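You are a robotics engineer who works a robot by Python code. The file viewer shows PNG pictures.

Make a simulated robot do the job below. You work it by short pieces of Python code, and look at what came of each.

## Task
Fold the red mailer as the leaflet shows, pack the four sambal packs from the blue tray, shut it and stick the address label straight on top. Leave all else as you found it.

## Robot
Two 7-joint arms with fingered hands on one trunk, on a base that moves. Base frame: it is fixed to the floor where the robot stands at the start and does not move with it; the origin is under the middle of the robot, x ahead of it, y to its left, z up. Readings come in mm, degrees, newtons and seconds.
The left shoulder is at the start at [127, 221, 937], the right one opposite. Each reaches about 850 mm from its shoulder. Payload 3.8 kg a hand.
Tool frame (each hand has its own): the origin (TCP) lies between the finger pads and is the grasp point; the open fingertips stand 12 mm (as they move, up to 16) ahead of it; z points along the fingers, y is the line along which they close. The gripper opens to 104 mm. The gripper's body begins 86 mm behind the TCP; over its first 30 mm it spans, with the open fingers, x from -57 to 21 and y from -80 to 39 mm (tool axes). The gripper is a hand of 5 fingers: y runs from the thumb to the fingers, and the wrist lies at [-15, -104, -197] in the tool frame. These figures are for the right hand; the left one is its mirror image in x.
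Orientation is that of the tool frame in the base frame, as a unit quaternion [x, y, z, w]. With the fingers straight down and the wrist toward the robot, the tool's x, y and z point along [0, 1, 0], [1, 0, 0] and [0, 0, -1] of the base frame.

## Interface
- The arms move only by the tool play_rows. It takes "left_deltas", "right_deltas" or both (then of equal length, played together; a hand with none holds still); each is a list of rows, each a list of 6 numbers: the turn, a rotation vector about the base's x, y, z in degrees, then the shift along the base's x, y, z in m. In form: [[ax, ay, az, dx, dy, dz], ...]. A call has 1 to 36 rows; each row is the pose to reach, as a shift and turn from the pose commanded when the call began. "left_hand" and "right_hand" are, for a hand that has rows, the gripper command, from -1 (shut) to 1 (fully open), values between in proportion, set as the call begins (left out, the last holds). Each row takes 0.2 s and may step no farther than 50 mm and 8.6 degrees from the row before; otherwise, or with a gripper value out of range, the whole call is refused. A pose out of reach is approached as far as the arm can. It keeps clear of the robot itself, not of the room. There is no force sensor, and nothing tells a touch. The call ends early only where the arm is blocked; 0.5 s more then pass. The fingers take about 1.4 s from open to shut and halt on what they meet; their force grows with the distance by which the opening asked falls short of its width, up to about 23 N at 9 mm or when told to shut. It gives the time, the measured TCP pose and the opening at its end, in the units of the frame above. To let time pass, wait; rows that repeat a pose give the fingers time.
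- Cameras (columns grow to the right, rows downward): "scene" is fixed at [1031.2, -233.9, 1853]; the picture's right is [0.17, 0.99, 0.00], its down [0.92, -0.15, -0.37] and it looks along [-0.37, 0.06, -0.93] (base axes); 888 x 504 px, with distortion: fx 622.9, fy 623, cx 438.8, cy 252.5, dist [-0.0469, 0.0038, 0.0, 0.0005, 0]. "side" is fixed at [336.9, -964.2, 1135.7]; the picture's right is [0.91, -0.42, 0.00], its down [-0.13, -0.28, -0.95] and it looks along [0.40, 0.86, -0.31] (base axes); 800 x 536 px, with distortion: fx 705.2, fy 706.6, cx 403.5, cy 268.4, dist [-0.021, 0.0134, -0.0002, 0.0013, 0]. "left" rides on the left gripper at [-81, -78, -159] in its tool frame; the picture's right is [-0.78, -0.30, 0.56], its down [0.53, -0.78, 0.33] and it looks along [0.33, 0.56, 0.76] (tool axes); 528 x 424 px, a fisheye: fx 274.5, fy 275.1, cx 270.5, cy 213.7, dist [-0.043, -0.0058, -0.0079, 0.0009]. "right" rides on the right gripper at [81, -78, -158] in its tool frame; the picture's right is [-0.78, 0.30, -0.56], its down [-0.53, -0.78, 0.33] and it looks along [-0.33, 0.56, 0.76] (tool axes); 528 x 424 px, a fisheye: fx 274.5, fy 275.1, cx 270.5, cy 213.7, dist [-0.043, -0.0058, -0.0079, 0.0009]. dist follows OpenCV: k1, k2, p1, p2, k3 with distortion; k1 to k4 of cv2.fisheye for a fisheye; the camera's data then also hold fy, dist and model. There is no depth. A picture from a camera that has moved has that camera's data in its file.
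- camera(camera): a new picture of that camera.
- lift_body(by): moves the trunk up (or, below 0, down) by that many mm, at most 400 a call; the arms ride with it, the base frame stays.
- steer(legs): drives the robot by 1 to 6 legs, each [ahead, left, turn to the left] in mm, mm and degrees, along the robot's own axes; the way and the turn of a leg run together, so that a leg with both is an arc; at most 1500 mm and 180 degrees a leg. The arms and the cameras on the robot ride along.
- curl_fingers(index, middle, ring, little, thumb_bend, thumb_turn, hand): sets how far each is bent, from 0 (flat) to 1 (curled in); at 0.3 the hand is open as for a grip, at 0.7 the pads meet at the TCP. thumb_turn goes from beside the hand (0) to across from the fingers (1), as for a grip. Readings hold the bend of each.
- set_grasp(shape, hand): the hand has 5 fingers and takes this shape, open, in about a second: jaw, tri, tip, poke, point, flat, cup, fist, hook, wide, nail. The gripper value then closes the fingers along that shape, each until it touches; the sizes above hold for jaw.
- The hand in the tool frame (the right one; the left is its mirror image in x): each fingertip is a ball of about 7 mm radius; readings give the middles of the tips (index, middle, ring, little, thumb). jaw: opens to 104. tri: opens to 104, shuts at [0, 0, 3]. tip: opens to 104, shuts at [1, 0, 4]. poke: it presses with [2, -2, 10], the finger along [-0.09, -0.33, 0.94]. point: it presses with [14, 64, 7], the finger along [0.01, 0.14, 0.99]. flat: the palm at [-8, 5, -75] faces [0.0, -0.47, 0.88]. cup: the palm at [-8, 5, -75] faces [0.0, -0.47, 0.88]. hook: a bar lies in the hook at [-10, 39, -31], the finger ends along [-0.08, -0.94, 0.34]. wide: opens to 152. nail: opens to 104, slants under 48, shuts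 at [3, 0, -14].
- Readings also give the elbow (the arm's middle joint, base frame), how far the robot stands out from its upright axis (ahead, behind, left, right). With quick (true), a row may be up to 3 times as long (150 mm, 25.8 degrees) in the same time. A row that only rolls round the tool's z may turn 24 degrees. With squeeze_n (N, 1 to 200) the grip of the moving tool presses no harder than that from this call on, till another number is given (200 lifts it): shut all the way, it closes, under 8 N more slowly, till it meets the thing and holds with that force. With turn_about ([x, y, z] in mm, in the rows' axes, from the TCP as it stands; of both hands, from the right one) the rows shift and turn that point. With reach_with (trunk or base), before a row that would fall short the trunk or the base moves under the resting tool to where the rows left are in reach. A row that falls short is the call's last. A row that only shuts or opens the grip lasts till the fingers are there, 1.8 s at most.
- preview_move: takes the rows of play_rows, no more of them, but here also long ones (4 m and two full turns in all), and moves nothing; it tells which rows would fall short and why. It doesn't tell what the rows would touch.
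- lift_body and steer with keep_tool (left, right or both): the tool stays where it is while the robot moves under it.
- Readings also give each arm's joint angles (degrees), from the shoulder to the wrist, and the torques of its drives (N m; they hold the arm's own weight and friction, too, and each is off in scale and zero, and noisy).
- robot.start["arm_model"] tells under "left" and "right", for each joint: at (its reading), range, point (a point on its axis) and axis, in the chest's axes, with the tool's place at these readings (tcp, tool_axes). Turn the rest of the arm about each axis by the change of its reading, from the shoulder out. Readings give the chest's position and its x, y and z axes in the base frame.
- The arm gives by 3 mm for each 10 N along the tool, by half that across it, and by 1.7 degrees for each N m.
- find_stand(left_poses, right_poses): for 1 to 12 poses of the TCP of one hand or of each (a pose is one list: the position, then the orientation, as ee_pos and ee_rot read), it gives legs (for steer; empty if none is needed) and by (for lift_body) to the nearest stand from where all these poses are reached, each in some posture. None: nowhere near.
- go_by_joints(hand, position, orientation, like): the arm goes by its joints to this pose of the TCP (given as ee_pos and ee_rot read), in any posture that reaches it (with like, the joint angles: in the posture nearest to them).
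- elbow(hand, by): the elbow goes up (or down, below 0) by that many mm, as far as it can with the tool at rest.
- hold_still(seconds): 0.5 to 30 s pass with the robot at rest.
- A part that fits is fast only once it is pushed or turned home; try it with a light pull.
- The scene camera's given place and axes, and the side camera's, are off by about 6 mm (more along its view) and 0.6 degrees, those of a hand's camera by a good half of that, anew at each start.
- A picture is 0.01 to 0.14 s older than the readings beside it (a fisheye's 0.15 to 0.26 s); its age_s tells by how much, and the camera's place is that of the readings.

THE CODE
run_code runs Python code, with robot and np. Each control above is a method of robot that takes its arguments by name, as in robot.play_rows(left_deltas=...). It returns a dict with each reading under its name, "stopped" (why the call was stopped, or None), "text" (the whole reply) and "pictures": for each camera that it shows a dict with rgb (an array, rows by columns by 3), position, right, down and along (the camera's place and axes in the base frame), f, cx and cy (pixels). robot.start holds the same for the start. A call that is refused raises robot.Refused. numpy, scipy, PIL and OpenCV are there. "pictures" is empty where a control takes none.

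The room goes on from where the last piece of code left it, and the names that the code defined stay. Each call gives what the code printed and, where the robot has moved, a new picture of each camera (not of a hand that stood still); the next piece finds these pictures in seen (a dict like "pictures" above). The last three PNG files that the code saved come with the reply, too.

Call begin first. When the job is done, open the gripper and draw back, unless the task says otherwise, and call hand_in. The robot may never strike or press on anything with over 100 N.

Request:
begin()

```text
The code runs in /workdir/runs/start0.
time_s: 0.0
left_ee_pos: [562.0, 175.6, 974.2]
left_ee_rot: [0.707, 0.707, 0.0, 0.0]
left_gripper_width: 104.1
left_shape: jaw
left_bend: [0.3, 0.3, 0.3, 0.3, 0.3, 0.97]
left_fingertips: [[-5.9, 57.6, 3.3], [11.1, 58.9, 4.4], [28.0, 60.0, -0.2], [43.4, 56.7, -19.3], [-0.1, -58.9, 2.1]]
left_joint angles: [109.5, 41.5, -40.8, 109.5, 65.1, -115.2, 48.9]
left_joint torques: [8.9, -0.17, 8.54, -0.68, -0.39, 0.63, -0.06]
left_elbow: [358.1, 398.9, 939.8]
right_ee_pos: [449.0, -152.0, 1013.5]
right_ee_rot: [0.707, 0.707, -0.001, 0.0]
right_gripper_width: 103.7
right_shape: jaw
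right_bend: [0.3, 0.3, 0.3, 0.3, 0.3, 0.97]
right_fingertips: [[6.2, 58.8, 2.7], [-10.1, 58.3, 3.7], [-27.8, 58.9, -0.2], [-42.2, 58.1, -19.1], [-0.2, -58.8, 2.2]]
right_joint angles: [132.2, 50.2, -52.7, 122.0, 91.0, -115.2, 68.0]
right_joint torques: [10.42, -1.09, 4.53, -2.72, -0.53, 0.37, -0.06]
right_elbow: [316.4, -431.4, 1014.1]
trunk travel left (down, up): [-50.0, 406.0]
robot x, y, heading: [-4.9, -1.6, 0.3]
stands out: [638.0, 316.0, 480.0, 505.0]
chest position: [90.3, 0.9, 953.3]
chest axes: [[0.9097, 0.0, -0.4154], [0.0, 1.0, 0.0], [0.4154, 0.0, 0.9097]]
at 0 s; pictures: scene, right, left, side
```

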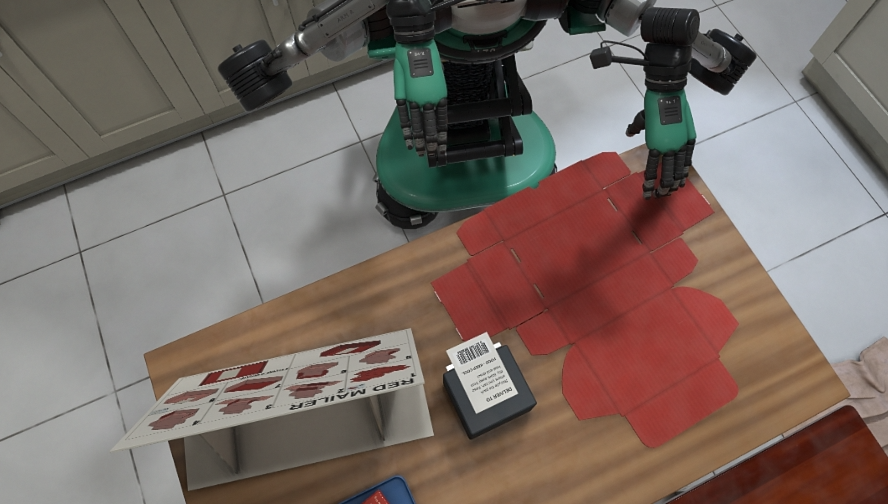

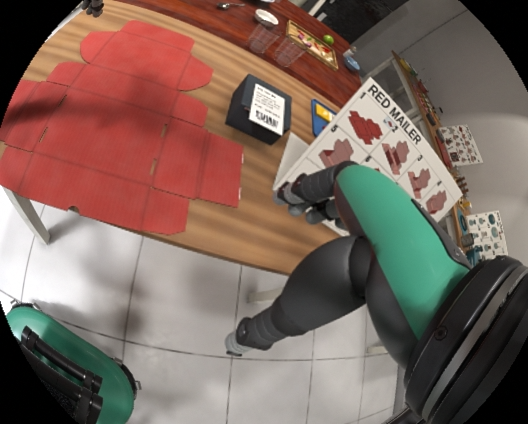

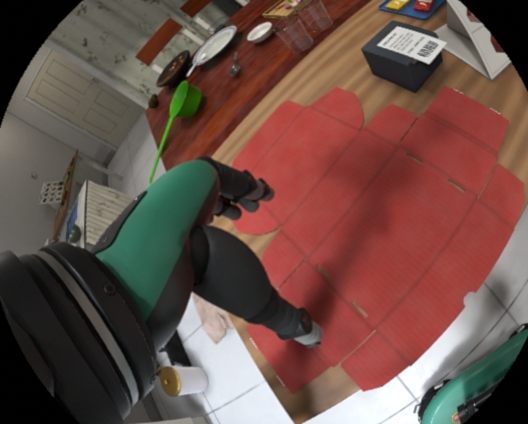

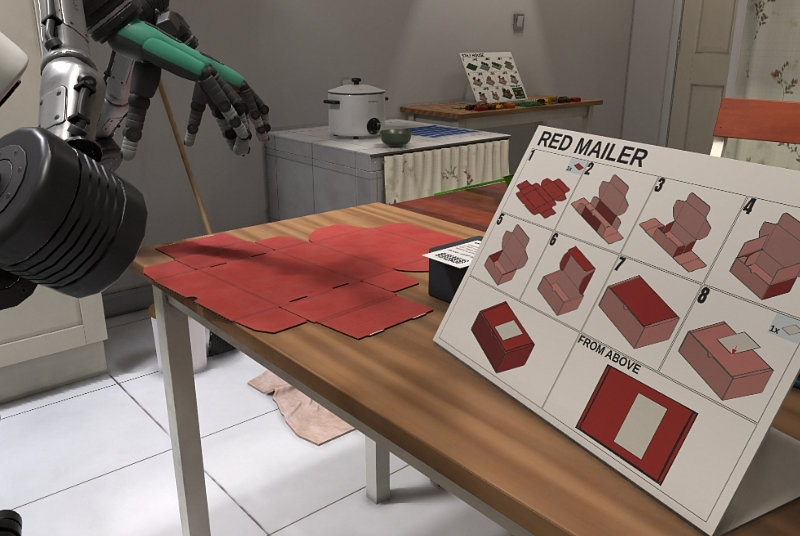

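```python
import numpy as np, cv2, os
from PIL import Image
print(robot.start.keys())
P=robot.start['pictures']
for k,v in P.items():
    print(k,{a:b for a,b in v.items() if a!='rgb'})
def crop(img,x0,y0,x1,y1,s,name):
    c=img[y0:y1,x0:x1]
    c=cv2.resize(c,None,fx=s,fy=s,interpolation=cv2.INTER_CUBIC)
    Image.fromarray(c).save(name)
crop(P['side']['rgb'],430,110,800,536,3,'leaf.png')
crop(P['scene']['rgb'],400,130,780,470,3,'blank.png')
print(robot.start['arm_model'])
```

```text
dict_keys(['stopped', 'text', 'time_s', 'left_ee_pos', 'left_ee_rot', 'left_gripper_width', 'left_shape', 'left_bend', 'left_fingertips', 'left_joint angles', 'left_joint torques', 'left_elbow', 'right_ee_pos', 'right_ee_rot', 'right_gripper_width', 'right_shape', 'right_bend', 'right_fingertips', 'right_joint angles', 'right_joint torques', 'right_elbow', 'trunk travel left (down, up)', 'robot x, y, heading', 'stands out', 'chest position', 'chest axes', 'pictures', 'arm_model'])
scene {'position': array([1031.2, -233.9, 1853. ]), 'right': array([0.1658, 0.9862, 0.    ]), 'down': array([ 0.9157, -0.154 , -0.3712]), 'along': array([-0.366 ,  0.0616, -0.9286]), 'f': 622.9, 'cx': 438.8, 'cy': 252.5, 'fy': 623.0, 'dist': array([-0.0469,  0.0038,  0.    ,  0.0005,  0.    ]), 'model': 'radial', 'age_s': 0.041}
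right {'position': array([ 369.1,  -70.1, 1172.3]), 'right': array([ 0.2969, -0.7773,  0.5548]), 'down': array([-0.7775, -0.534 , -0.3321]), 'along': array([ 0.5543, -0.3327, -0.7629]), 'f': 274.5, 'cx': 270.5, 'cy': 213.7, 'fy': 275.1, 'dist': array([-0.043 , -0.0058, -0.0079,  0.0009]), 'model': 'fisheye', 'age_s': 0.222}
left {'position': array([ 482.7,   93.5, 1133.2]), 'right': array([-0.2959, -0.777 , -0.5555]), 'down': array([-0.7768,  0.5343, -0.3335]), 'along': array([ 0.5559,  0.3328, -0.7618]), 'f': 274.5, 'cx': 270.5, 'cy': 213.7, 'fy': 275.1, 'dist': array([-0.043 , -0.0058, -0.0079,  0.0009]), 'model': 'fisheye', 'age_s': 0.204}
side {'position': array([ 336.9, -964.2, 1135.7]), 'right': array([ 0.9052, -0.425 ,  0.    ]), 'down': array([-0.1334, -0.2841, -0.9495]), 'along': array([ 0.4035,  0.8595, -0.3138]), 'f': 705.2, 'cx': 403.5, 'cy': 268.4, 'fy': 706.6, 'dist': array([-0.021 ,  0.0134, -0.0002,  0.0013,  0.    ]), 'model': 'radial', 'age_s': 0.036}
{'left': {'at': [109.53, 41.54, -40.75, 109.51, 65.13, -115.17, 48.9], 'range': [[-66.0, 170.0], [-23.0, 147.0], [-147.0, 147.0], [2.0, 144.0], [-164.0, 164.0], [-115.0, 115.0], [-172.0, 172.0]], 'point': [[39.5, 152.1, 0.1], [39.5, 221.1, 0.1], [101.3, 279.2, 22.1], [250.1, 400.3, 98.7], [261.8, 342.4, 190.3], [241.8, 190.2, 352.2], [290.1, 190.3, 325.9]], 'axis': [[0.0, -1.0, 0.0], [-0.3346, 0.0, 0.9424], [-0.7054, -0.6631, -0.2505], [0.6918, -0.567, -0.4471], [0.09, 0.6821, -0.7257], [-0.3591, -0.6574, -0.6624], [-0.879, -0.0002, 0.4768]], 'slides': [False, False, False, False, False, False, False], 'tcp': [418.7, 175.3, 216.1], 'tool_axes': [[-0.0002, 1.0, 0.0], [0.9098, 0.0002, 0.4151], [0.4151, 0.0001, -0.9098]]}, 'right': {'at': [132.16, 50.21, -52.75, 122.01, 91.0, -115.17, 67.99], 'range': [[-66.0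, 170.0], [-23.0, 147.0], [-147.0, 147.0], [2.0, 144.0], [-164.0, 164.0], [-115.0, 115.0], [-172.0, 172.0]], 'point': [[39.5, -152.1, 0.1], [39.5, -221.1, 0.1], [81.1, -288.4, 37.8], [179.4, -430.4, 151.0], [169.8, -353.6, 227.9], [122.6, -166.5, 339.6], [170.9, -166.5, 313.3]], 'axis': [[0.0, -1.0, 0.0], [0.6715, 0.0, -0.741], [0.4742, -0.7684, 0.4298], [-0.8792, -0.3874, 0.2774], [-0.2118, 0.8392, 0.5008], [0.4421, -0.3748, 0.8149], [0.8789, -0.0003, -0.477]], 'slides': [False, False, False, False, False, False, False], 'tcp': [299.4, -151.5, 203.4], 'tool_axes': [[0.0003, 1.0, -0.0001], [0.9099, -0.0002, 0.4149], [0.4149, -0.0002, -0.9099]]}}
at 0 s; pictures: leaf.png, blank.png
```

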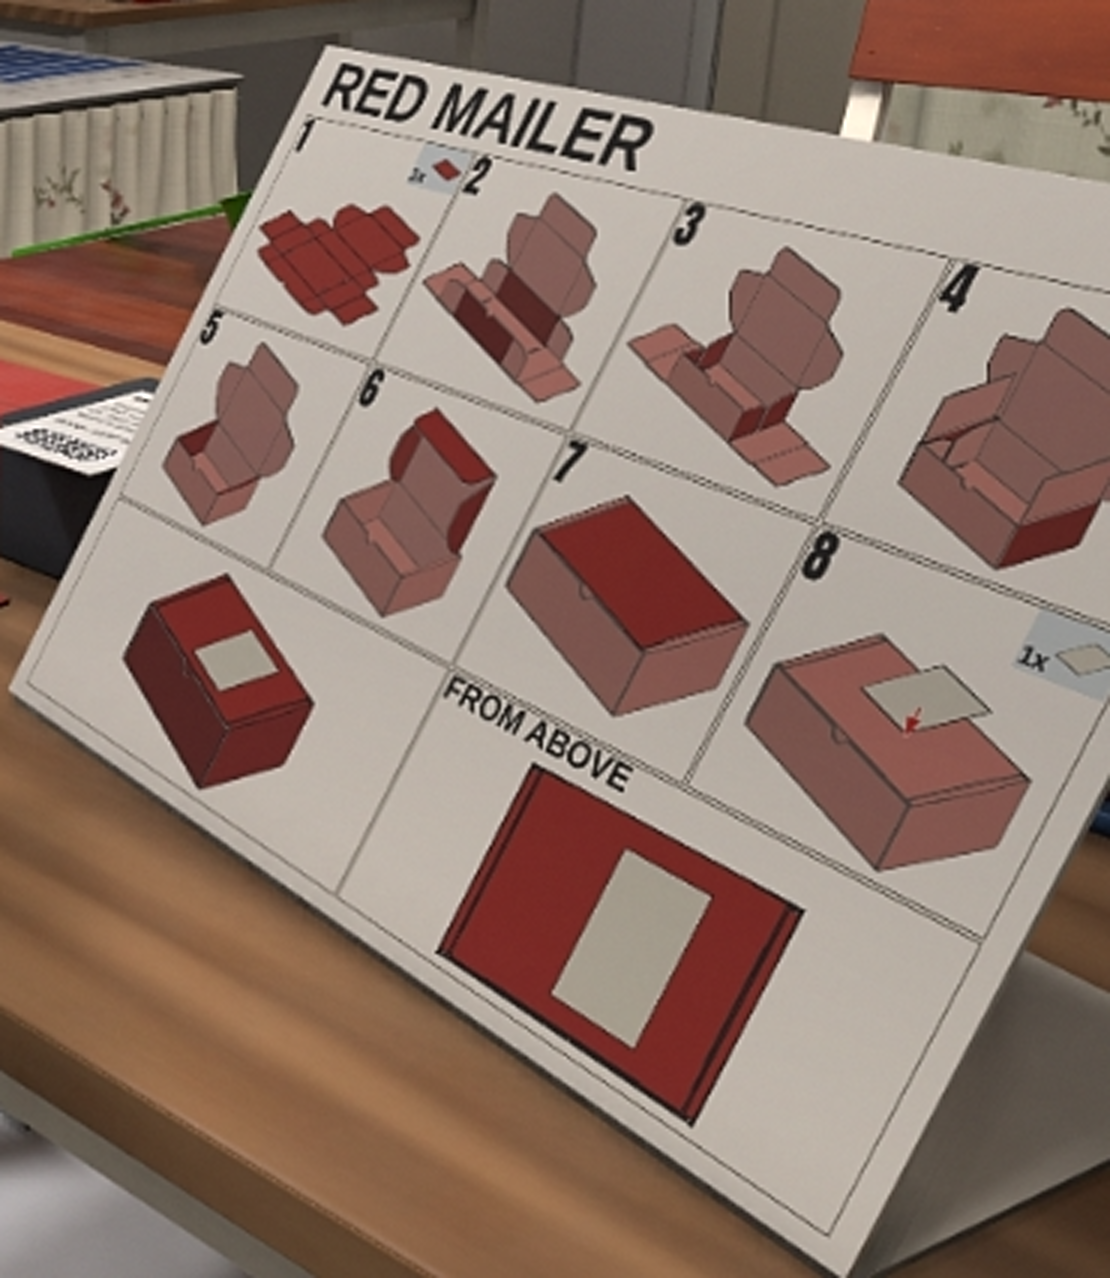

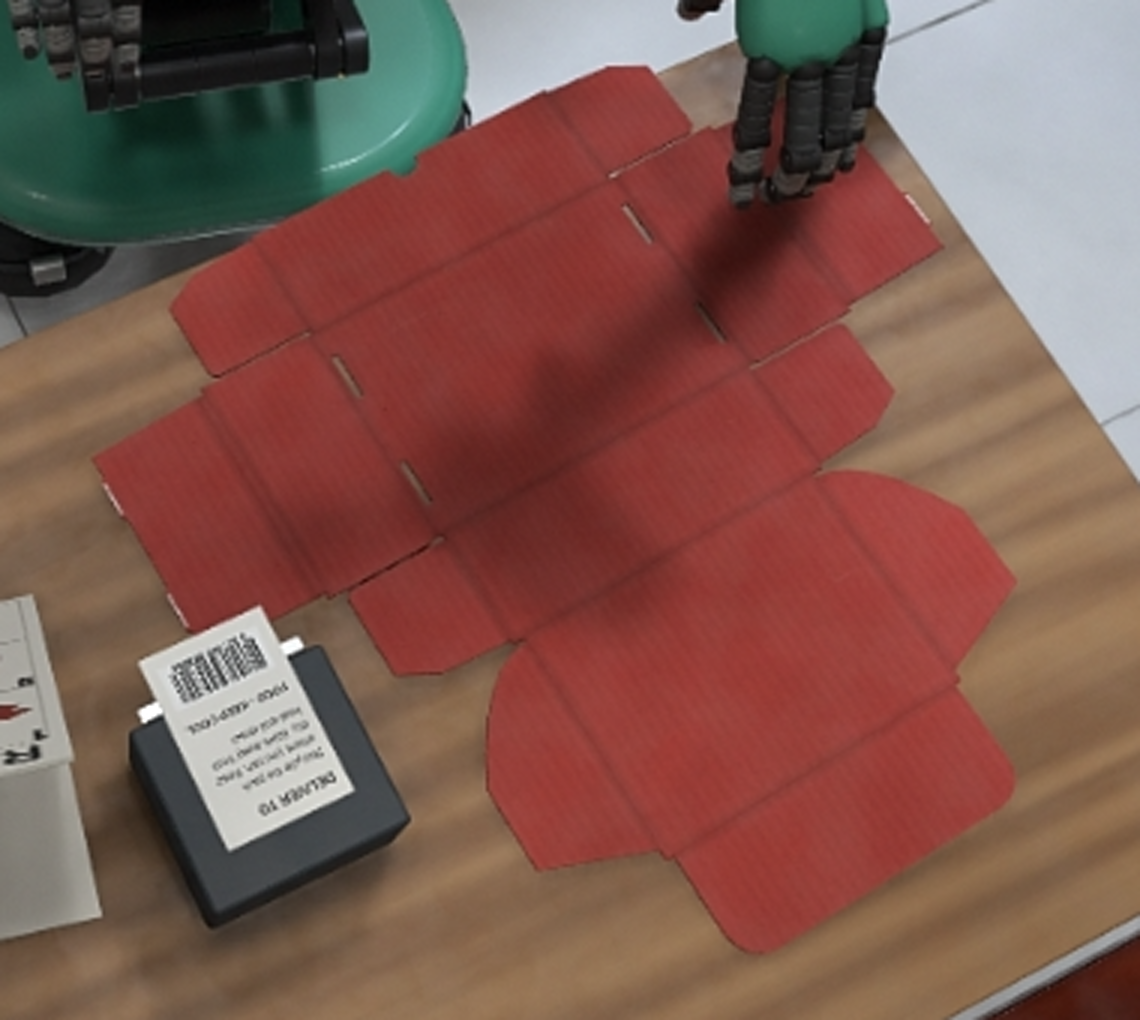

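```python
from scipy.spatial.transform import Rotation as Rot
from scipy.optimize import least_squares
def camR(c): return np.array([c['right'],c['down'],c['along']],float)
def Kof(c): return np.array([[c['f'],0,c['cx']],[0,c['fy'],c['cy']],[0,0,1.]])
def proj(c,X):
    X=np.atleast_2d(np.array(X,float)); Y=(X-c['position'])@camR(c).T
    if c['model']=='fisheye':
        r=np.hypot(Y[:,0],Y[:,1]); th=np.arctan2(r,Y[:,2]); k=c['dist']
        td=th*(1+k[0]*th**2+k[1]*th**4+k[2]*th**6+k[3]*th**8)
        s=td/np.maximum(r,1e-9)
        return np.c_[c['f']*Y[:,0]*s+c['cx'],c['fy']*Y[:,1]*s+c['cy']]
    x=Y[:,0]/Y[:,2];y=Y[:,1]/Y[:,2];r2=x*x+y*y;k1,k2,p1,p2,k3=c['dist']
    d=1+k1*r2+k2*r2**2+k3*r2**3
    xd=x*d+2*p1*x*y+p2*(r2+2*x*x); yd=y*d+p1*(r2+2*y*y)+2*p2*x*y
    return np.c_[c['f']*xd+c['cx'],c['fy']*yd+c['cy']]
def ray(c,uv):
    uv=np.atleast_2d(np.array(uv,float))
    if c['model']=='fisheye':
        x=(uv[:,0]-c['cx'])/c['f'];y=(uv[:,1]-c['cy'])/c['fy'];td=np.hypot(x,y);th=td.copy();k=c['dist']
        for i in range(30): th=td/(1+k[0]*th**2+k[1]*th**4+k[2]*th**6+k[3]*th**8)
        s=np.sin(th)/np.maximum(td,1e-9); d=np.c_[x*s,y*s,np.cos(th)]
    else:
        p=cv2.undistortPoints(uv.reshape(-1,1,2),Kof(c),np.array(c['dist'],float)).reshape(-1,2)
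        d=np.c_[p,np.ones(len(p))]; d/=np.linalg.norm(d,axis=1)[:,None]
    return d@camR(c)
def onz(c,uv,z):
    d=ray(c,uv); t=(z-c['position'][2])/d[:,2]; return c['position']+d*t[:,None]
def tri(obs):
    A=np.zeros((3,3));b=np.zeros(3)
    for c,uv in obs:
        d=ray(c,uv)[0];M=np.eye(3)-np.outer(d,d);A+=M;b+=M@c['position']
    X=np.linalg.solve(A,b)
    return X,[np.round(proj(c,X)[0]-uv,1) for c,uv in obs]
np.set_printoptions(precision=1,suppress=True,linewidth=160)
crop(P['side']['rgb'],130,200,500,360,4,'a.png')
crop(P['left']['rgb'],200,0,528,424,3,'b.png')
crop(P['right']['rgb'],0,0,360,280,3,'c.png')
```

```text
at 0 s; pictures: a.png, b.png, c.png
```

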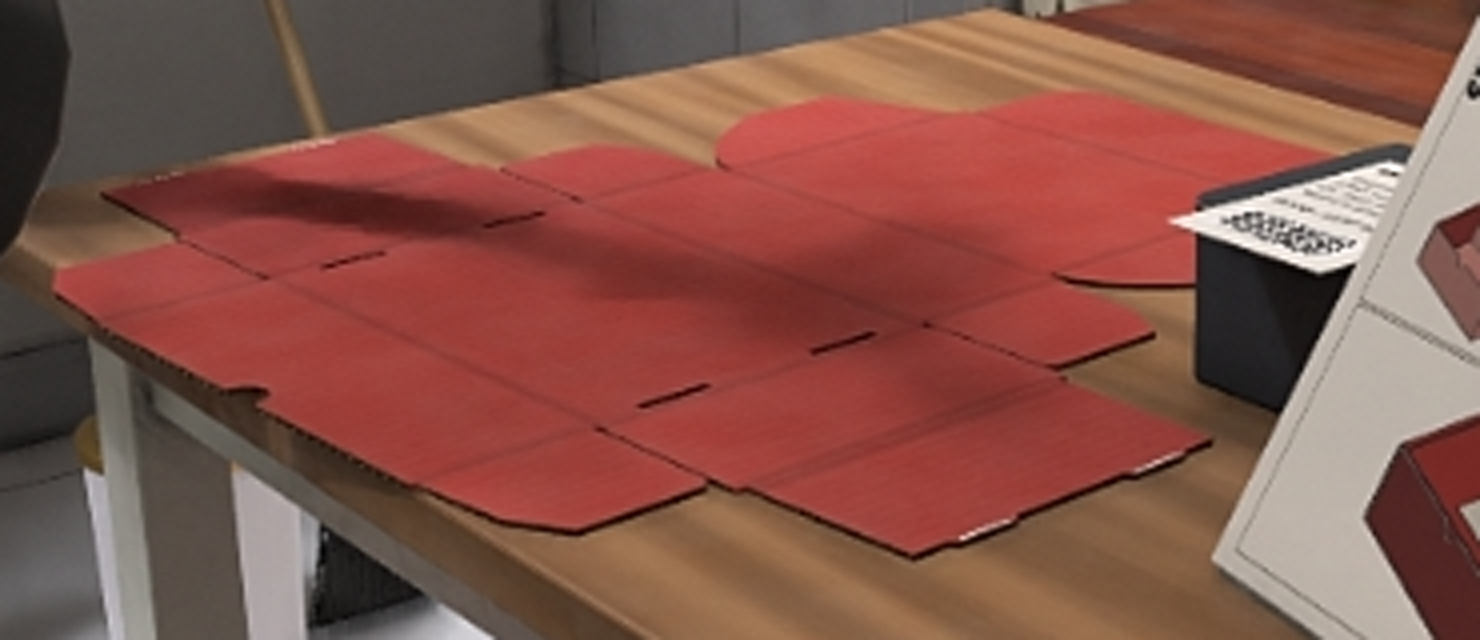

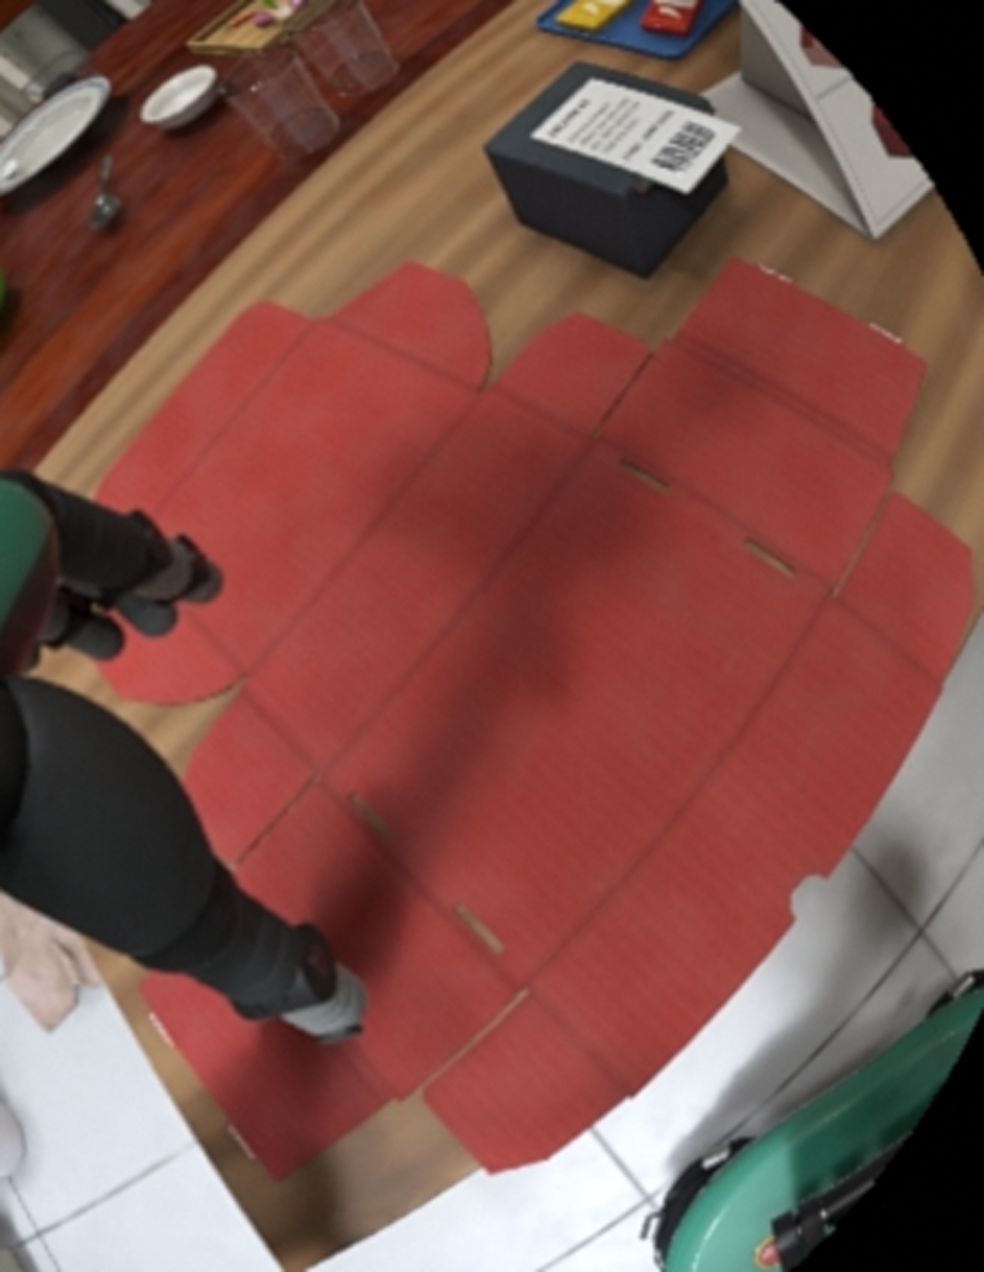

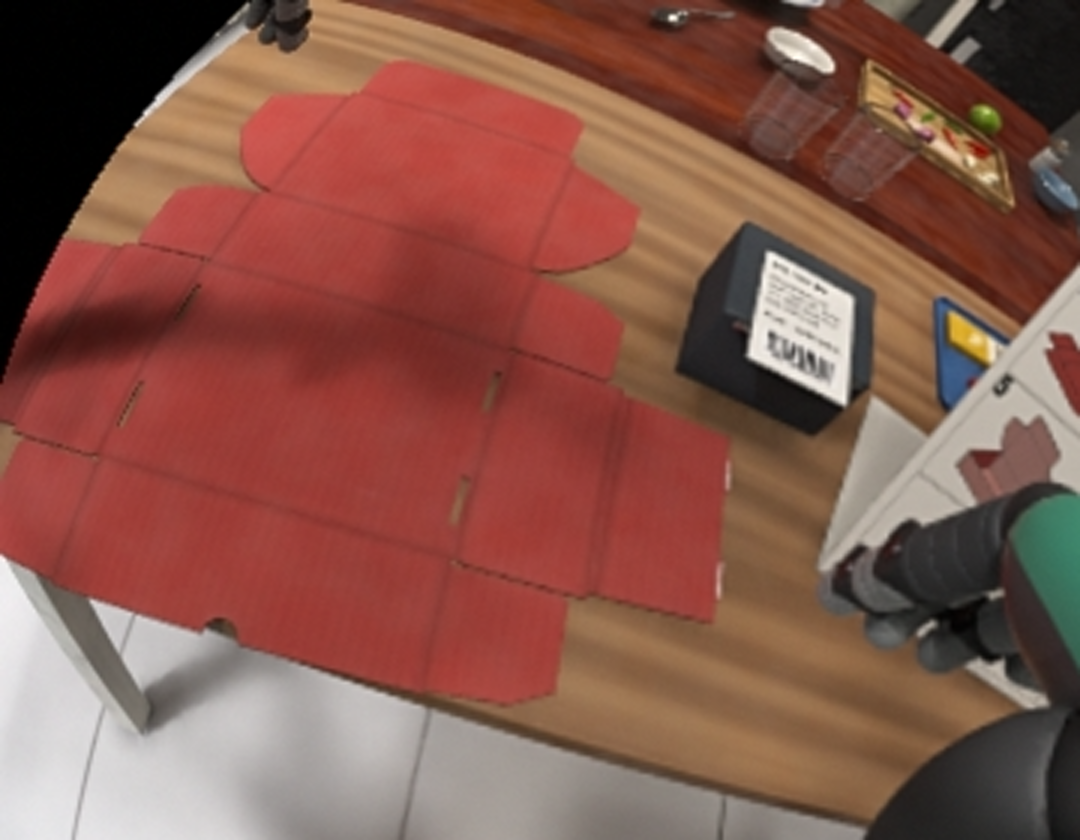

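```python
def uc(x0,y0,s): return lambda x,y: np.array([x0+(x+.5)/s-.5,y0+(y+.5)/s-.5])
sc=uc(400,130,3); sd=uc(130,200,4); lf=uc(200,0,3); rt=uc(0,0,3)
obs={'FR':dict(scene=sc(308,334),side=sd(598,429),left=lf(835,596),right=rt(453,562)),
'FL':dict(scene=sc(612,176),side=sd(268,277),left=lf(527,990),right=rt(98,456)),
'BR':dict(scene=sc(442,539),side=sd(924,324),left=lf(596,436),right=rt(513,349)),
'BL':dict(scene=sc(752,366),side=sd(581,201),left=lf(319,776),right=rt(205,259)),
'RF':dict(scene=sc(93,460),side=sd(913,553),left=lf(926,360),right=rt(714,622)),
'RB':dict(scene=sc(190,632),side=sd(1212,438),left=lf(735,257),right=rt(729,437)),
'notch':dict(scene=sc(405,176),side=sd(258,388),left=lf(797,884),right=rt(222,618)),
'dustR':dict(scene=sc(541,869),left=lf(411,261),right=rt(640,210)),
'dustL':dict(scene=sc(1016,580),side=sd(822,97),right=rt(270,97)),
'lab1':dict(scene=sc(139,660),side=sd(1316,273),left=lf(741,127),right=rt(847,406)),
'lab2':dict(scene=sc(261,605),side=sd(1170,221),left=lf(686,193),right=rt(745,358)),
'lab3':dict(scene=sc(354,791),left=lf(532,134),right=rt(767,251)),
'lab4':dict(scene=sc(228,851),left=lf(593,79),right=rt(853,294)),
}
pts={}
for k,o in obs.items():
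    X,e=tri([(P[c],uv) for c,uv in o.items()]);pts[k]=X
    print(k,X,e)
```

```text
FR [580.7 -36.5 759.3] [array([-0.9, -7.8]), array([3.8, 4.2]), array([-5.7,  0.3]), array([ 3.6, -0.8])]
FL [502.3 184.5 760.8] [array([-1.4, -8. ]), array([3.7, 4.1]), array([-7.9,  1.4]), array([ 4.5, -0.2])]
BR [729.3  16.4 760.5] [array([-0.9, -7.4]), array([4.1, 3.8]), array([-6.6,  0.8]), array([3.3, 0.6])]
BL [650.4 239.5 759.1] [array([-0.2, -7.3]), array([3.2, 4.1]), array([-7.2,  1.4]), array([4.3, 0.8])]
RF [ 643.5 -186.4  760.7] [array([-1.2, -7.3]), array([4.6, 3.7]), array([-3.9,  0.6]), array([ 2.3, -1.2])]
RB [ 770.5 -141.7  764.6] [array([ 2.5, -3.3]), array([1.2, 2.3]), array([-2.8, -0.2]), array([3.2, 1.8])]
notch [478.5  51.7 761. ] [array([-0.1, -8.8]), array([5.6, 4.2]), array([-5.4,  2.3]), array([ 5.2, -0.9])]
dustR [940.1  25.5 751.9] [array([-2. , -1.9]), array([-5. ,  1.7]), array([2.4, 2. ])]
dustL [815.3 367.5 759.3] [array([ 3.9, -7.5]), array([4. , 3.4]), array([ 1.9, -0.3])]
lab1 [ 791.8 -183.2  834.7] [array([-1. , -6.5]), array([4.2, 3. ]), array([-4.3,  0.1]), array([1.6, 0.2])]
lab2 [ 772.1 -109.9  833.1] [array([-0.8, -6.3]), array([3. , 4.1]), array([-5. ,  0.2]), array([ 2.6, -0.2])]
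lab3 [888.  -82.2 828. ] [array([-1.7, -2.3]), array([-5. ,  1.6]), array([2.7, 2. ])]
lab4 [ 908.1 -155.   829.4] [array([-1.2, -2.5]), array([-5. ,  0.5]), array([2.1, 2.7])]
at 0 s; pictures: none, as the robot has not moved
```

```python
import time
def ortho(c,z,xr,yr,s,name=None,ang=0,org=(0,0),grid=50):
    # picture: up = +v (ahead), left = +u
    xs=np.arange(xr[1],xr[0],-1/s); ys=np.arange(yr[1],yr[0],-1/s)
    X,Y=np.meshgrid(xs,ys,indexing='ij'); a=np.radians(ang)
    W=np.c_[org[0]+X.ravel()*np.cos(a)-Y.ravel()*np.sin(a),org[1]+X.ravel()*np.sin(a)+Y.ravel()*np.cos(a),np.full(X.size,z)]
    uv=proj(c,W).reshape(X.shape+(2,)).astype(np.float32)
    im=cv2.remap(c['rgb'],uv[...,0],uv[...,1],cv2.INTER_CUBIC)
    if grid:
        for g in np.arange(np.ceil(xr[0]/grid)*grid,xr[1],grid):
            r=int(round((xr[1]-g)*s)); cv2.putText(im,str(int(g)),(0,r+4),0,.4,(255,255,0),1)
            for h in np.arange(np.ceil(yr[0]/grid)*grid,yr[1],grid):
                q=int(round((yr[1]-h)*s)); cv2.drawMarker(im,(q,r),(0,255,255),0,5,1)
        for h in np.arange(np.ceil(yr[0]/grid)*grid,yr[1],grid):
            q=int(round((yr[1]-h)*s)); cv2.putText(im,str(int(h)),(q-12,12),0,.4,(255,255,0),1)
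    if name: Image.fromarray(im).save(name)
    return im
ortho(P['scene'],759,(300,1200),(-900,500),0.9,'a.png',grid=100)
S=robot.start
print(S['text'][:300])
help(robot.play_rows)
print([m for m in dir(robot) if not m.startswith('_')])
```

```text
time_s: 0.0
left_ee_pos: [562.0, 175.6, 974.2]
left_ee_rot: [0.707, 0.707, 0.0, 0.0]
left_gripper_width: 104.1
left_shape: jaw
left_bend: [0.3, 0.3, 0.3, 0.3, 0.3, 0.97]
left_fingertips: [[-5.9, 57.6, 3.3], [11.1, 58.9, 4.4], [28.0, 60.0, -0.2], [43.4, 56.7, -19.3], [-0.1, -58.9, 2.1]]
left_joint an
Help on function call in module __main__:

call(**given)

['Refused', 'start']
at 0 s; pictures: a.png
```

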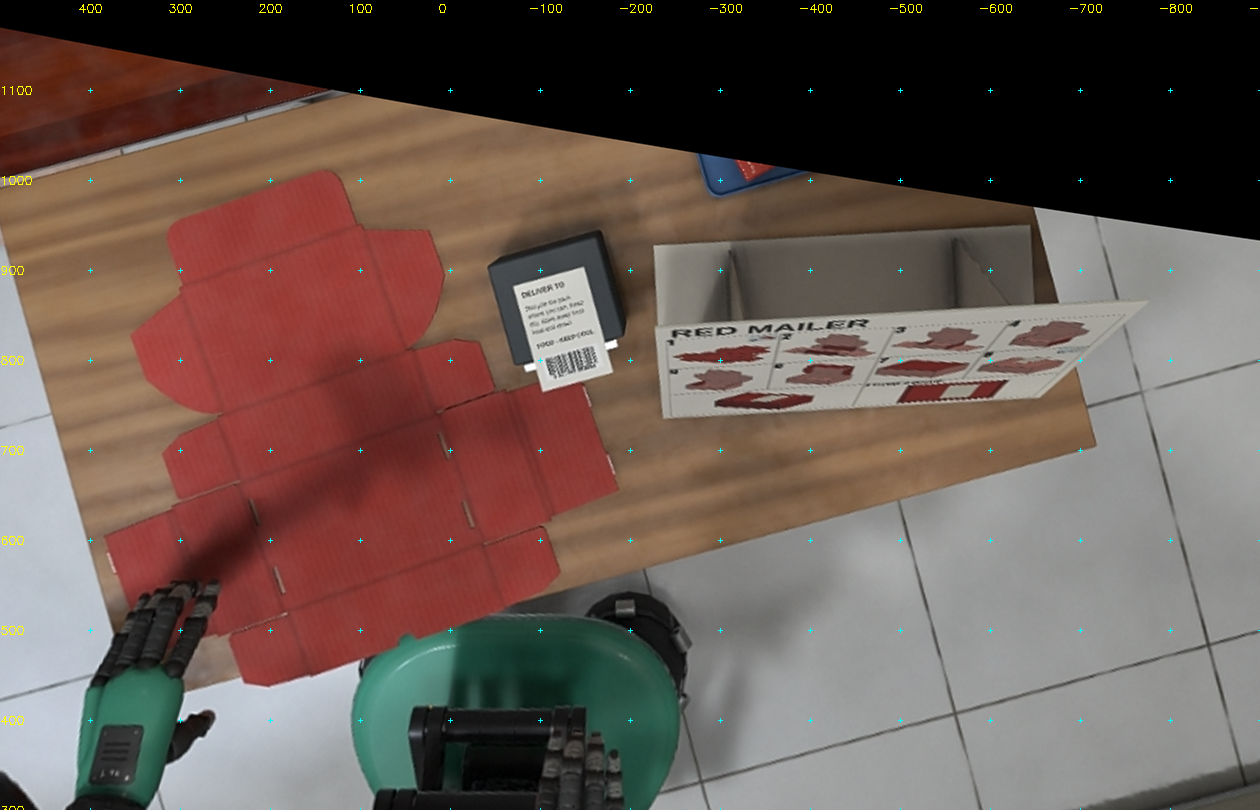

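```python
from scipy.spatial.transform import Slerp
ST={'last':robot.start}
CMD={}
def sync(h=None):
    r=ST['last']
    for k in (['left','right'] if h is None else [h]):
        CMD[k]=(np.array(r[k+'_ee_pos'],float),Rot.from_quat(r[k+'_ee_rot']))
sync()
def upd(r):
    d=dict(ST['last']); d.update({k:v for k,v in r.items()}); ST['last']=d
    if r.get('stopped'): print('STOPPED:',r['stopped'])
    return r
def meas(h):
    r=ST['last']; return np.array(r[h+'_ee_pos'],float),Rot.from_quat(r[h+'_ee_rot'])
def show(hs=('left','right')):
    r=ST['last']
    if isinstance(hs,str): hs=[hs]
    for h in hs:
        p,R=meas(h); e=p-CMD[h][0]; er=(R*CMD[h][1].inv()).as_rotvec(degrees=True)
        print(h,'p',p,'err',e,'rerr',er,'w',r[h+'_gripper_width'],'q',np.array(r[h+'_joint angles']).round(0),'elb',np.array(r[h+'_elbow']).round(0))
RD=Rot.from_matrix(np.array([[0,1,0],[1,0,0],[0,0,-1.]]).T)
def Rz(a): return Rot.from_euler('z',a,degrees=True)
def Ry(a): return Rot.from_euler('y',a,degrees=True)
def Rx(a): return Rot.from_euler('x',a,degrees=True)
def interp(p0,R0,p1,R1,n):
    rv=(R1*R0.inv()).as_rotvec()
    return [(p0+(p1-p0)*i/n,Rot.from_rotvec(rv*i/n)*R0) for i in range(1,n+1)]
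def nsteps(p0,R0,p1,R1,ds,da):
    return max(1,int(np.ceil(max(np.linalg.norm(p1-p0)/ds,np.degrees((R1*R0.inv()).magnitude())/da))))
def play(paths,grip={},chunk=36,**kw):
    n=max(len(v) for v in paths.values())
    paths={h:list(v)+[v[-1]]*(n-len(v)) for h,v in paths.items()}
    for i in range(0,n,chunk):
        a=dict(kw)
        for h,v in paths.items():
            p0,R0=CMD[h]
            a[h+'_deltas']=[[float(x) for x in list((R*R0.inv()).as_rotvec(degrees=True))+list((p-p0)/1000)] for p,R in v[i:i+chunk]]
            if h in grip and i==0: a[h+'_hand']=float(grip[h])
        r=upd(robot.play_rows(**a)); ST['r']=r
        for h,v in paths.items(): CMD[h]=v[i:i+chunk][-1]
        if r.get('stopped'):
            print(r['text'][-400:]); 
            for h in paths: sync(h)
            return False
    return True
def mv(left=None,right=None,ds=30,da=6,grip={},hold=0,**kw):
    T={h:t for h,t in (('left',left),('right',right)) if t is not None}
    T={h:(np.array(t[0],float) if t[0] is not None else CMD[h][0],t[1] if t[1] is not None else CMD[h][1]) for h,t in T.items()}
    n=max(nsteps(*CMD[h],*t,ds,da) for h,t in T.items())
    return play({h:interp(*CMD[h],*t,n)+[t]*hold for h,t in T.items()},grip,**kw)
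def prev(h,poses):
    p0,R0=CMD[h]
    rows=[[float(x) for x in list((R*R0.inv()).as_rotvec(degrees=True))+list((np.array(p)-p0)/1000)] for p,R in poses]
    r=robot.preview_move(**{h+'_deltas':rows}); print(r['text']); return r
r=upd(robot.lift_body(by=150)); print(r['text']); sync()
```

```text
time_s: 2.4
left_ee_pos: [564.5, 175.5, 1123.1]
left_ee_rot: [0.707, 0.707, -0.001, 0.0]
left_gripper_width: 104.1
left_shape: jaw
left_bend: [0.3, 0.3, 0.3, 0.3, 0.3, 0.97]
left_fingertips: [[-5.9, 57.6, 3.3], [11.1, 58.9, 4.4], [28.0, 60.0, -0.2], [43.4, 56.7, -19.3], [-0.1, -58.9, 2.1]]
left_joint angles: [85.9, 32.9, -35.7, 99.4, 49.8, -111.6, 38.0]
left_joint torques: [10.66, -0.33, 8.41, 1.67, -0.28, 0.71, 0.01]
left_elbow: [313.4, 361.9, 1085.1]
right_ee_pos: [447.5, -153.2, 1160.7]
right_ee_rot: [0.707, 0.707, 0.0, 0.0]
right_gripper_width: 103.7
right_shape: jaw
right_bend: [0.3, 0.3, 0.3, 0.3, 0.3, 0.97]
right_fingertips: [[6.2, 58.8, 2.7], [-10.1, 58.3, 3.7], [-27.8, 58.9, -0.2], [-42.2, 58.1, -19.1], [-0.2, -58.8, 2.2]]
right_joint angles: [101.8, 44.9, -46.8, 117.1, 74.5, -114.8, 59.5]
right_joint torques: [13.22, -0.06, 5.58, -1.54, -0.42, 0.4, -0.02]
right_elbow: [279.4, -411.0, 1148.4]
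trunk travel left (down, up): [-200.0, 256.0]
robot x, y, heading: [-4.9, -1.6, 0.3]
stands out: [639.0, 316.0, 444.0, 489.0]
chest position: [21.3, 0.8, 1126.6]
chest axes: [[0.9851, 0.0, -0.1722], [0.0, 1.0, 0.0001], [0.1722, -0.0001, 0.9851]]
at 2 s; pictures: scene, right, left, side
```

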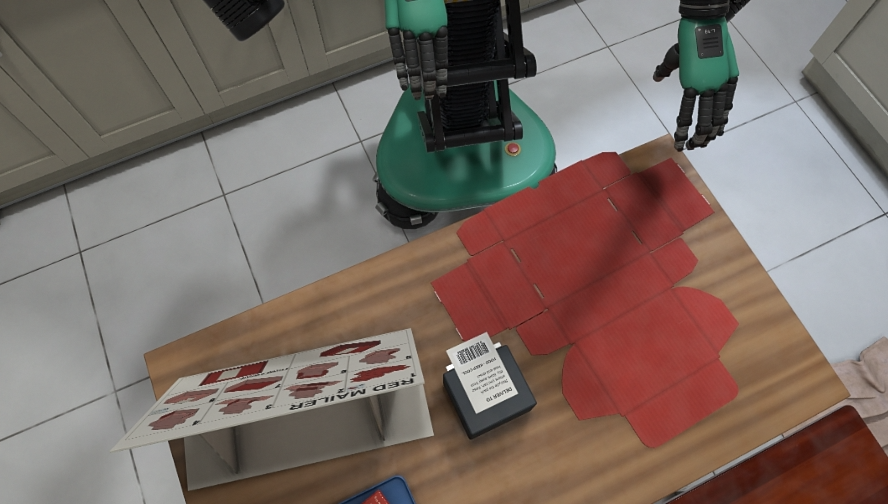

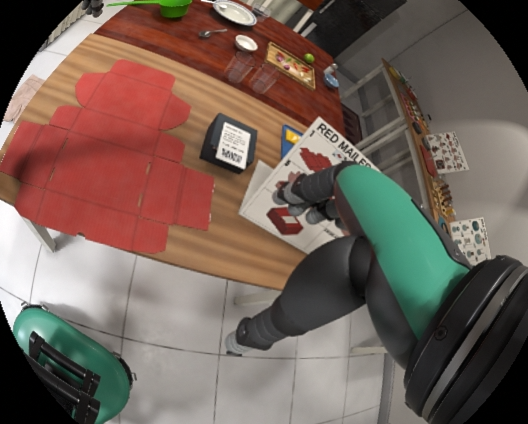

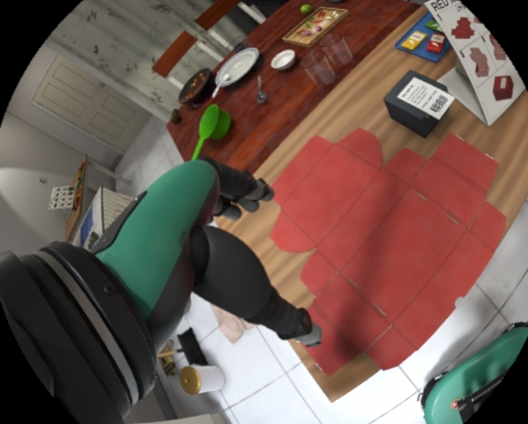

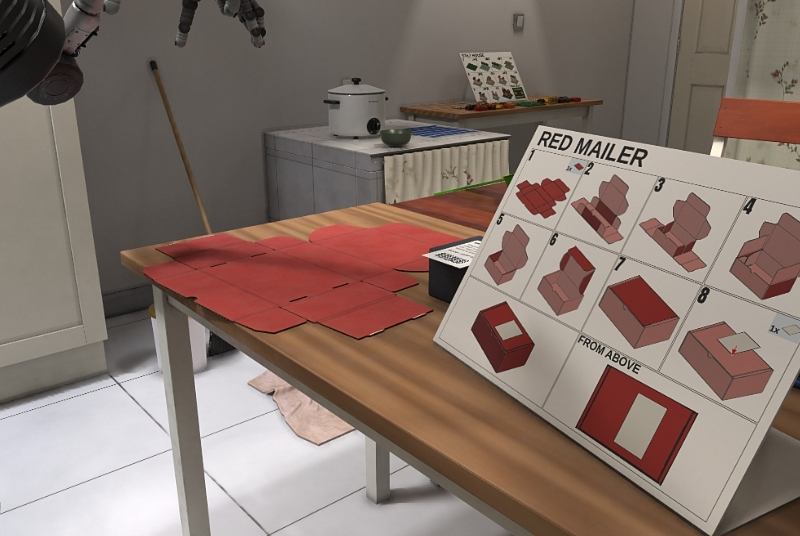

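```python
AM=robot.start['arm_model']
def chest():
    r=ST['last']; return np.array(r['chest position'],float),np.array(r['chest axes'],float).T
def fk(h,q,ch=None):
    m=AM[h]; Rm=np.eye(3); t=np.zeros(3); J=[]
    for i in range(7):
        a=np.array(m['axis'][i]);a=a/np.linalg.norm(a);p=np.array(m['point'][i])
        J.append((Rm@p+t,Rm@a))
        Ri=Rot.from_rotvec(a*np.radians(q[i]-m['at'][i])).as_matrix()
        t=Rm@(p-Ri@p)+t; Rm=Rm@Ri
    p=Rm@np.array(m['tcp'])+t; R=Rm@np.array(m['tool_axes']).T
    c,C=ch or chest()
    return C@p+c,Rot.from_matrix(C@R),[(C@a+c,C@b) for a,b in J]
def ik(h,p,R,q0=None,ch=None,w=0.02):
    q0=np.array(ST['last'][h+'_joint angles'] if q0 is None else q0,float)
    rg=np.array(AM[h]['range'],float)
    def f(q):
        a,b,_=fk(h,q,ch); return np.r_[a-p,(b*R.inv()).as_rotvec(degrees=True)*3,w*(q-q0)]
    s=least_squares(f,np.clip(q0,rg[:,0]+.5,rg[:,1]-.5),bounds=(rg[:,0],rg[:,1]))
    return s.x,np.linalg.norm(s.fun[:6])
for h in ('left','right'):
    p,R,J=fk(h,ST['last'][h+'_joint angles']); print(p-meas(h)[0],(R*meas(h)[1].inv()).as_rotvec(degrees=True),J[3][0],J[5][0])
VIEWS=[dict(P)]; VIEWS.append(dict(seen))
prev('right',[((700,-200,1160),Rz(0)*Ry(-10)*RD)])
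mv(right=((700,-200,1160),Ry(-10)*RD)); show()
```

```text
[-1.4  1.3 -0.2] [ 0.1 -0.1  0. ] [ 313.1  366.  1081.7] [ 458.8  191.8 1320.2]
[1.7 1.9 1. ] [ 0.1 -0.1 -0. ] [ 281.5 -411.1 1147.5] [ 344.6 -166.7 1358.9]
every row is in reach
right fingertips at the last pose, as now bent (base frame): [[758.0, -192.0, 1170.0], [759.0, -209.0, 1169.0], [758.0, -226.0, 1173.0], [753.0, -241.0, 1191.0], [642.0, -198.0, 1151.0]]
left p [ 561.7  174.9 1124.6] err [-2.8 -0.6  1.5] rerr [0. 0. 0.] w 104.1 q [  86.   33.  -36.   99.   50. -112.   38.] elb [ 311.  368. 1086.]
right p [ 699.6 -199.5 1164.7] err [-0.4  0.5  4.7] rerr [-0.1  0.2  0.1] w 103.6 q [108.  32. -64.  67.  59. -81.  30.] elb [ 315. -354. 1174.]
at 5 s; pictures: scene, right, side
```

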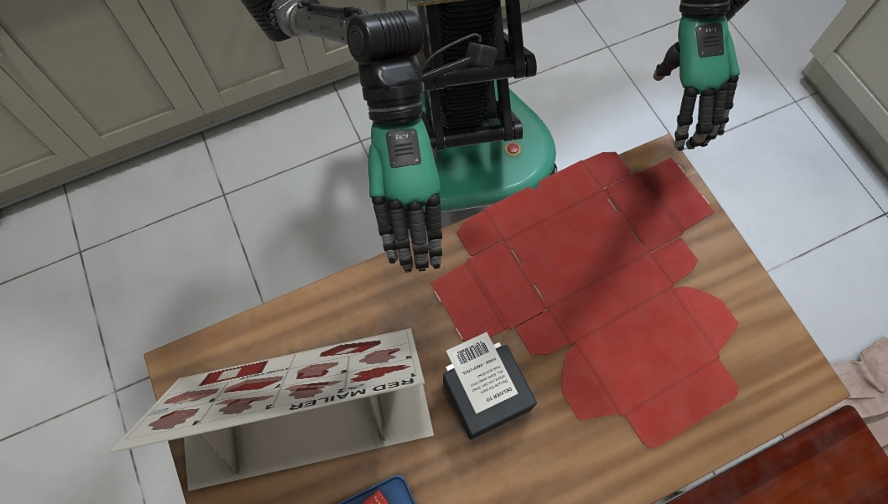

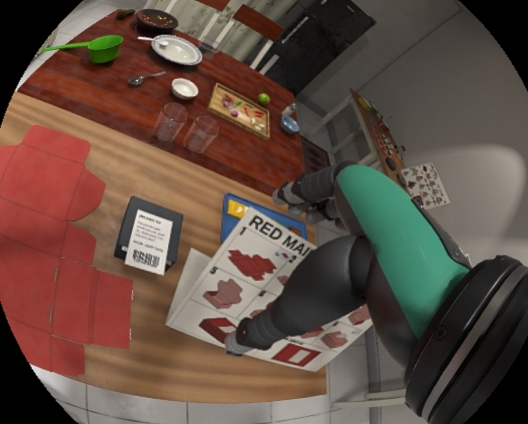

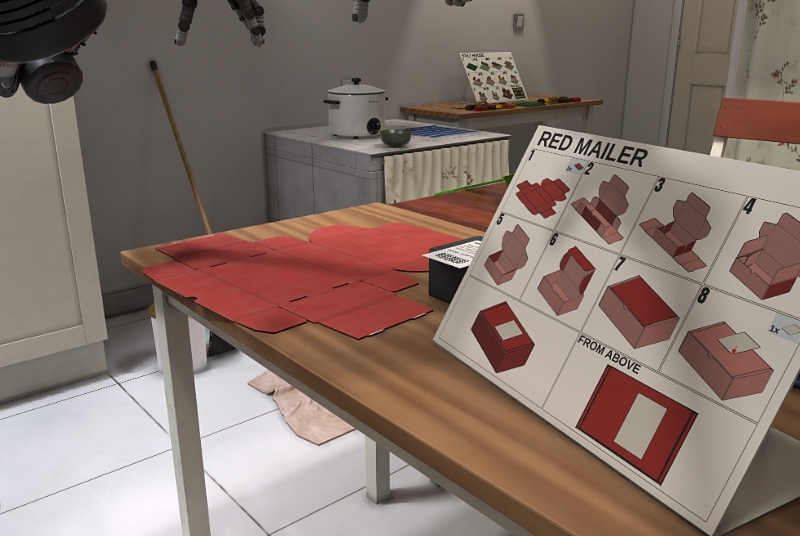

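```python
VIEWS.append(dict(seen))
print(tri([(P['scene'],(425,384)),(P['side'],(538,125))]), tri([(P['scene'],(412,328)),(P['side'],(433,341))]))
sync()
mv(right=((560,-150,1160),RD))
r=upd(robot.steer(legs=[[40,-55,0],[0,0,16]])); print(r['text'])
upd(robot.hold_still(seconds=0.5)); sync(); show()
```

```text
(array([ 880.6, -223.5, 1026.8]), [array([ 2.7, -5.2]), array([6., 1.])]) (array([ 731.1, -229.6,  760.3]), [array([ 1.6, -3.5]), array([5.1, 1.4])])
time_s: 8.5
left_ee_pos: [532.0, 270.4, 1126.4]
left_ee_rot: [0.6, 0.8, 0.0, 0.0]
left_gripper_width: 104.1
left_shape: jaw
left_bend: [0.3, 0.3, 0.3, 0.3, 0.3, 0.97]
left_fingertips: [[-5.9, 57.6, 3.3], [11.1, 58.9, 4.4], [28.0, 60.0, -0.2], [43.4, 56.7, -19.3], [-0.1, -58.9, 2.1]]
left_joint angles: [86.3, 32.7, -35.6, 99.2, 49.9, -111.8, 38.0]
left_joint torques: [10.16, 0.02, 8.72, 2.12, -0.38, 0.72, -0.03]
left_elbow: [239.2, 381.6, 1083.8]
right_ee_pos: [620.9, -41.8, 1158.4]
right_ee_rot: [0.602, 0.799, 0.0, 0.003]
right_gripper_width: 103.6
right_shape: jaw
right_bend: [0.3, 0.3, 0.3, 0.3, 0.3, 0.97]
right_fingertips: [[6.2, 58.8, 2.7], [-10.1, 58.3, 3.7], [-27.8, 58.9, -0.2], [-42.2, 58.1, -19.1], [-0.2, -58.8, 2.2]]
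right_joint angles: [108.5, 39.0, -61.1, 94.6, 68.5, -101.1, 47.9]
right_joint torques: [15.24, 0.43, 6.19, -0.41, -0.49, 0.6, -0.01]
right_elbow: [431.0, -342.2, 1167.5]
trunk travel left (down, up): [-200.0, 256.0]
robot x, y, heading: [37.7, -54.1, 16.2]
stands out: [638.0, 357.0, 444.0, 463.0]
chest position: [60.2, -48.6, 1126.8]
chest axes: [[0.9461, 0.2744, -0.1719], [-0.2786, 0.9604, -0.0005], [0.165, 0.0483, 0.9851]]
left p [ 530.9  270.3 1125.6] err [0. 0. 0.] rerr [0. 0. 0.] w 104.1 q [  86.   33.  -36.   99.   50. -112.   38.] elb [ 240.  382. 1079.]
right p [ 620.5  -41.6 1158.6] err [0. 0. 0.] rerr [0. 0. 0.] w 103.6 q [ 108.   39.  -61.   95.   68. -101.   48.] elb [ 432. -341. 1172.]
at 9 s; pictures: scene, right, left, side
```

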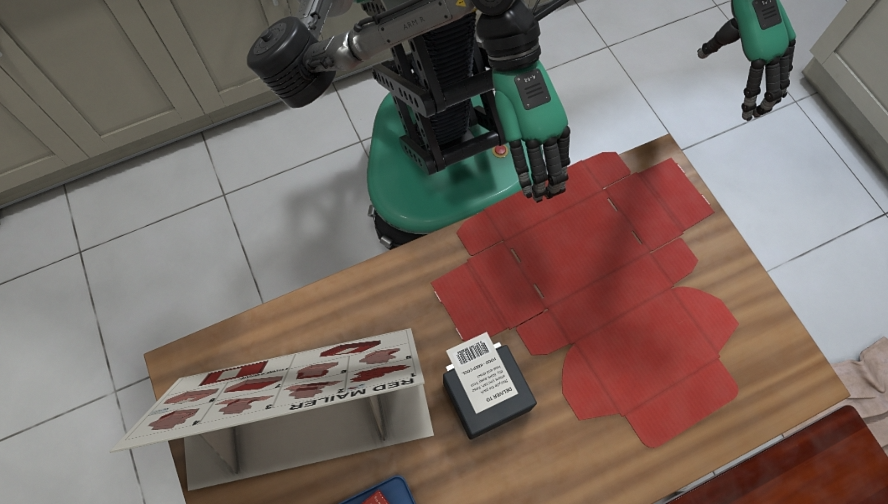

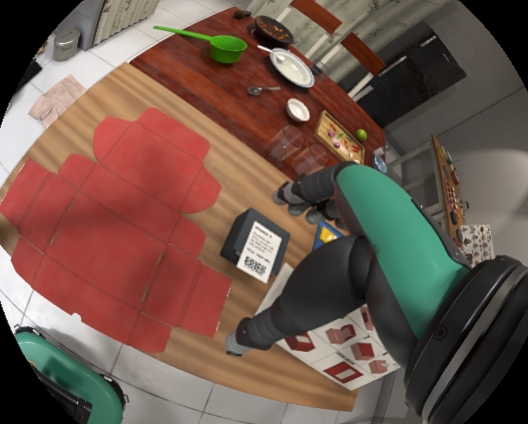

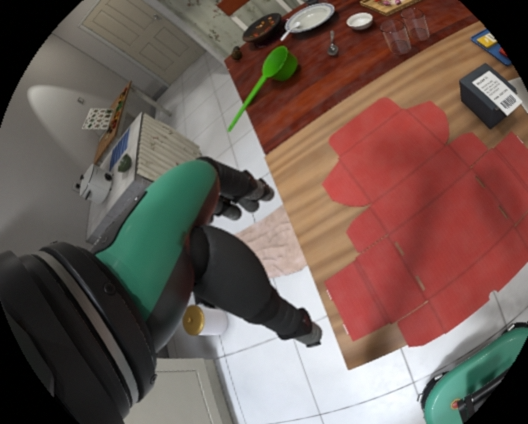

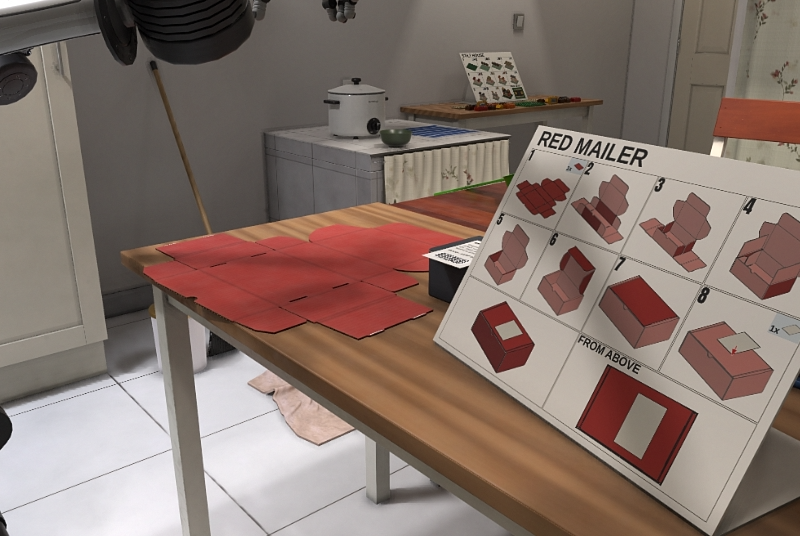

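```python
def snap(cams=('scene','side','left','right'),wait=0.5):
    if wait: upd(robot.hold_still(seconds=wait))
    out={}
    for c in cams:
        r=robot.camera(camera=c); out[c]=r['pictures'][c]
    out['state']=dict(ST['last']); out['state'].pop('pictures',None)
    return out
VIEWS.append(snap())
BO=np.array([615.7,101.0,759.]); BA=19.6
def B(x,y,z=0): return BO+Rz(BA).apply([x,y,z])
seq=[((B(-20,200,200),Rz(BA)*Ry(-10)*RD),(B(-20,-200,200),Rz(BA)*Ry(-10)*RD)),
((B(20,150,130),Rz(BA-35)*Ry(-15)*RD),(B(20,-150,130),Rz(BA+35)*Ry(-15)*RD)),
((B(-60,160,110),Rz(BA)*Ry(-30)*RD),(B(-60,-160,110),Rz(BA)*Ry(-30)*RD)),
((B(100,180,200),Rz(BA-15)*Ry(0)*RD),(B(100,-180,200),Rz(BA+15)*Ry(0)*RD)),
((B(0,130,160),Rz(BA-70)*Ry(-10)*RD),(B(0,-130,160),Rz(BA+70)*Ry(-10)*RD))]
for h,i in (('left',0),('right',1)):
    q=None
    for s in seq:
        q,e=ik(h,*s[i],q0=q); print(h,q,round(e,1),fk(h,q)[2][3][0])
```

```text
left [ 58.   47.1 -39.5 118.9  33.8 -88.1  49.7] 0.0 [147.1 415.7 995.4]
left [ 52.   45.4 -40.4 103.6  53.2 -55.1   9.3] 0.0 [139.1 406.4 972.9]
left [ 22.   38.6 -35.5 130.4 -13.3 -70.6  56. ] 0.0 [ 60.2 356.9 891.6]
left [ 68.1  18.4 -25.2  75.5  31.6 -86.9   8.7] 0.0 [257.2 321.6 995. ]
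left [ 52.1  20.2 -14.8  87.6  64.8 -89.6 -40.2] 0.0 [209.3 321.8 934.5]
right [ 84.9  61.4 -70.3 113.   50.7 -66.9  51.3] 0.0 [ 381.8 -439.2 1087.3]
right [ 74.5  54.4 -68.   95.2  76.6 -40.1  -1.2] 0.0 [ 392.2 -413.9 1047.6]
right [ 41.   60.4 -52.4 127.9  -1.2 -58.5  71.6] 0.0 [ 323.2 -455.4  988.4]
right [ 78.2  25.7 -41.2  65.5  50.3 -76.8   4.4] 0.0 [ 439.9 -283.1 1040.6]
right [ 61.6  29.5 -28.   76.9  81.5 -84.3 -48.7] 0.0 [ 408.2 -315.5  978.8]
at 10 s; pictures: scene, side
```

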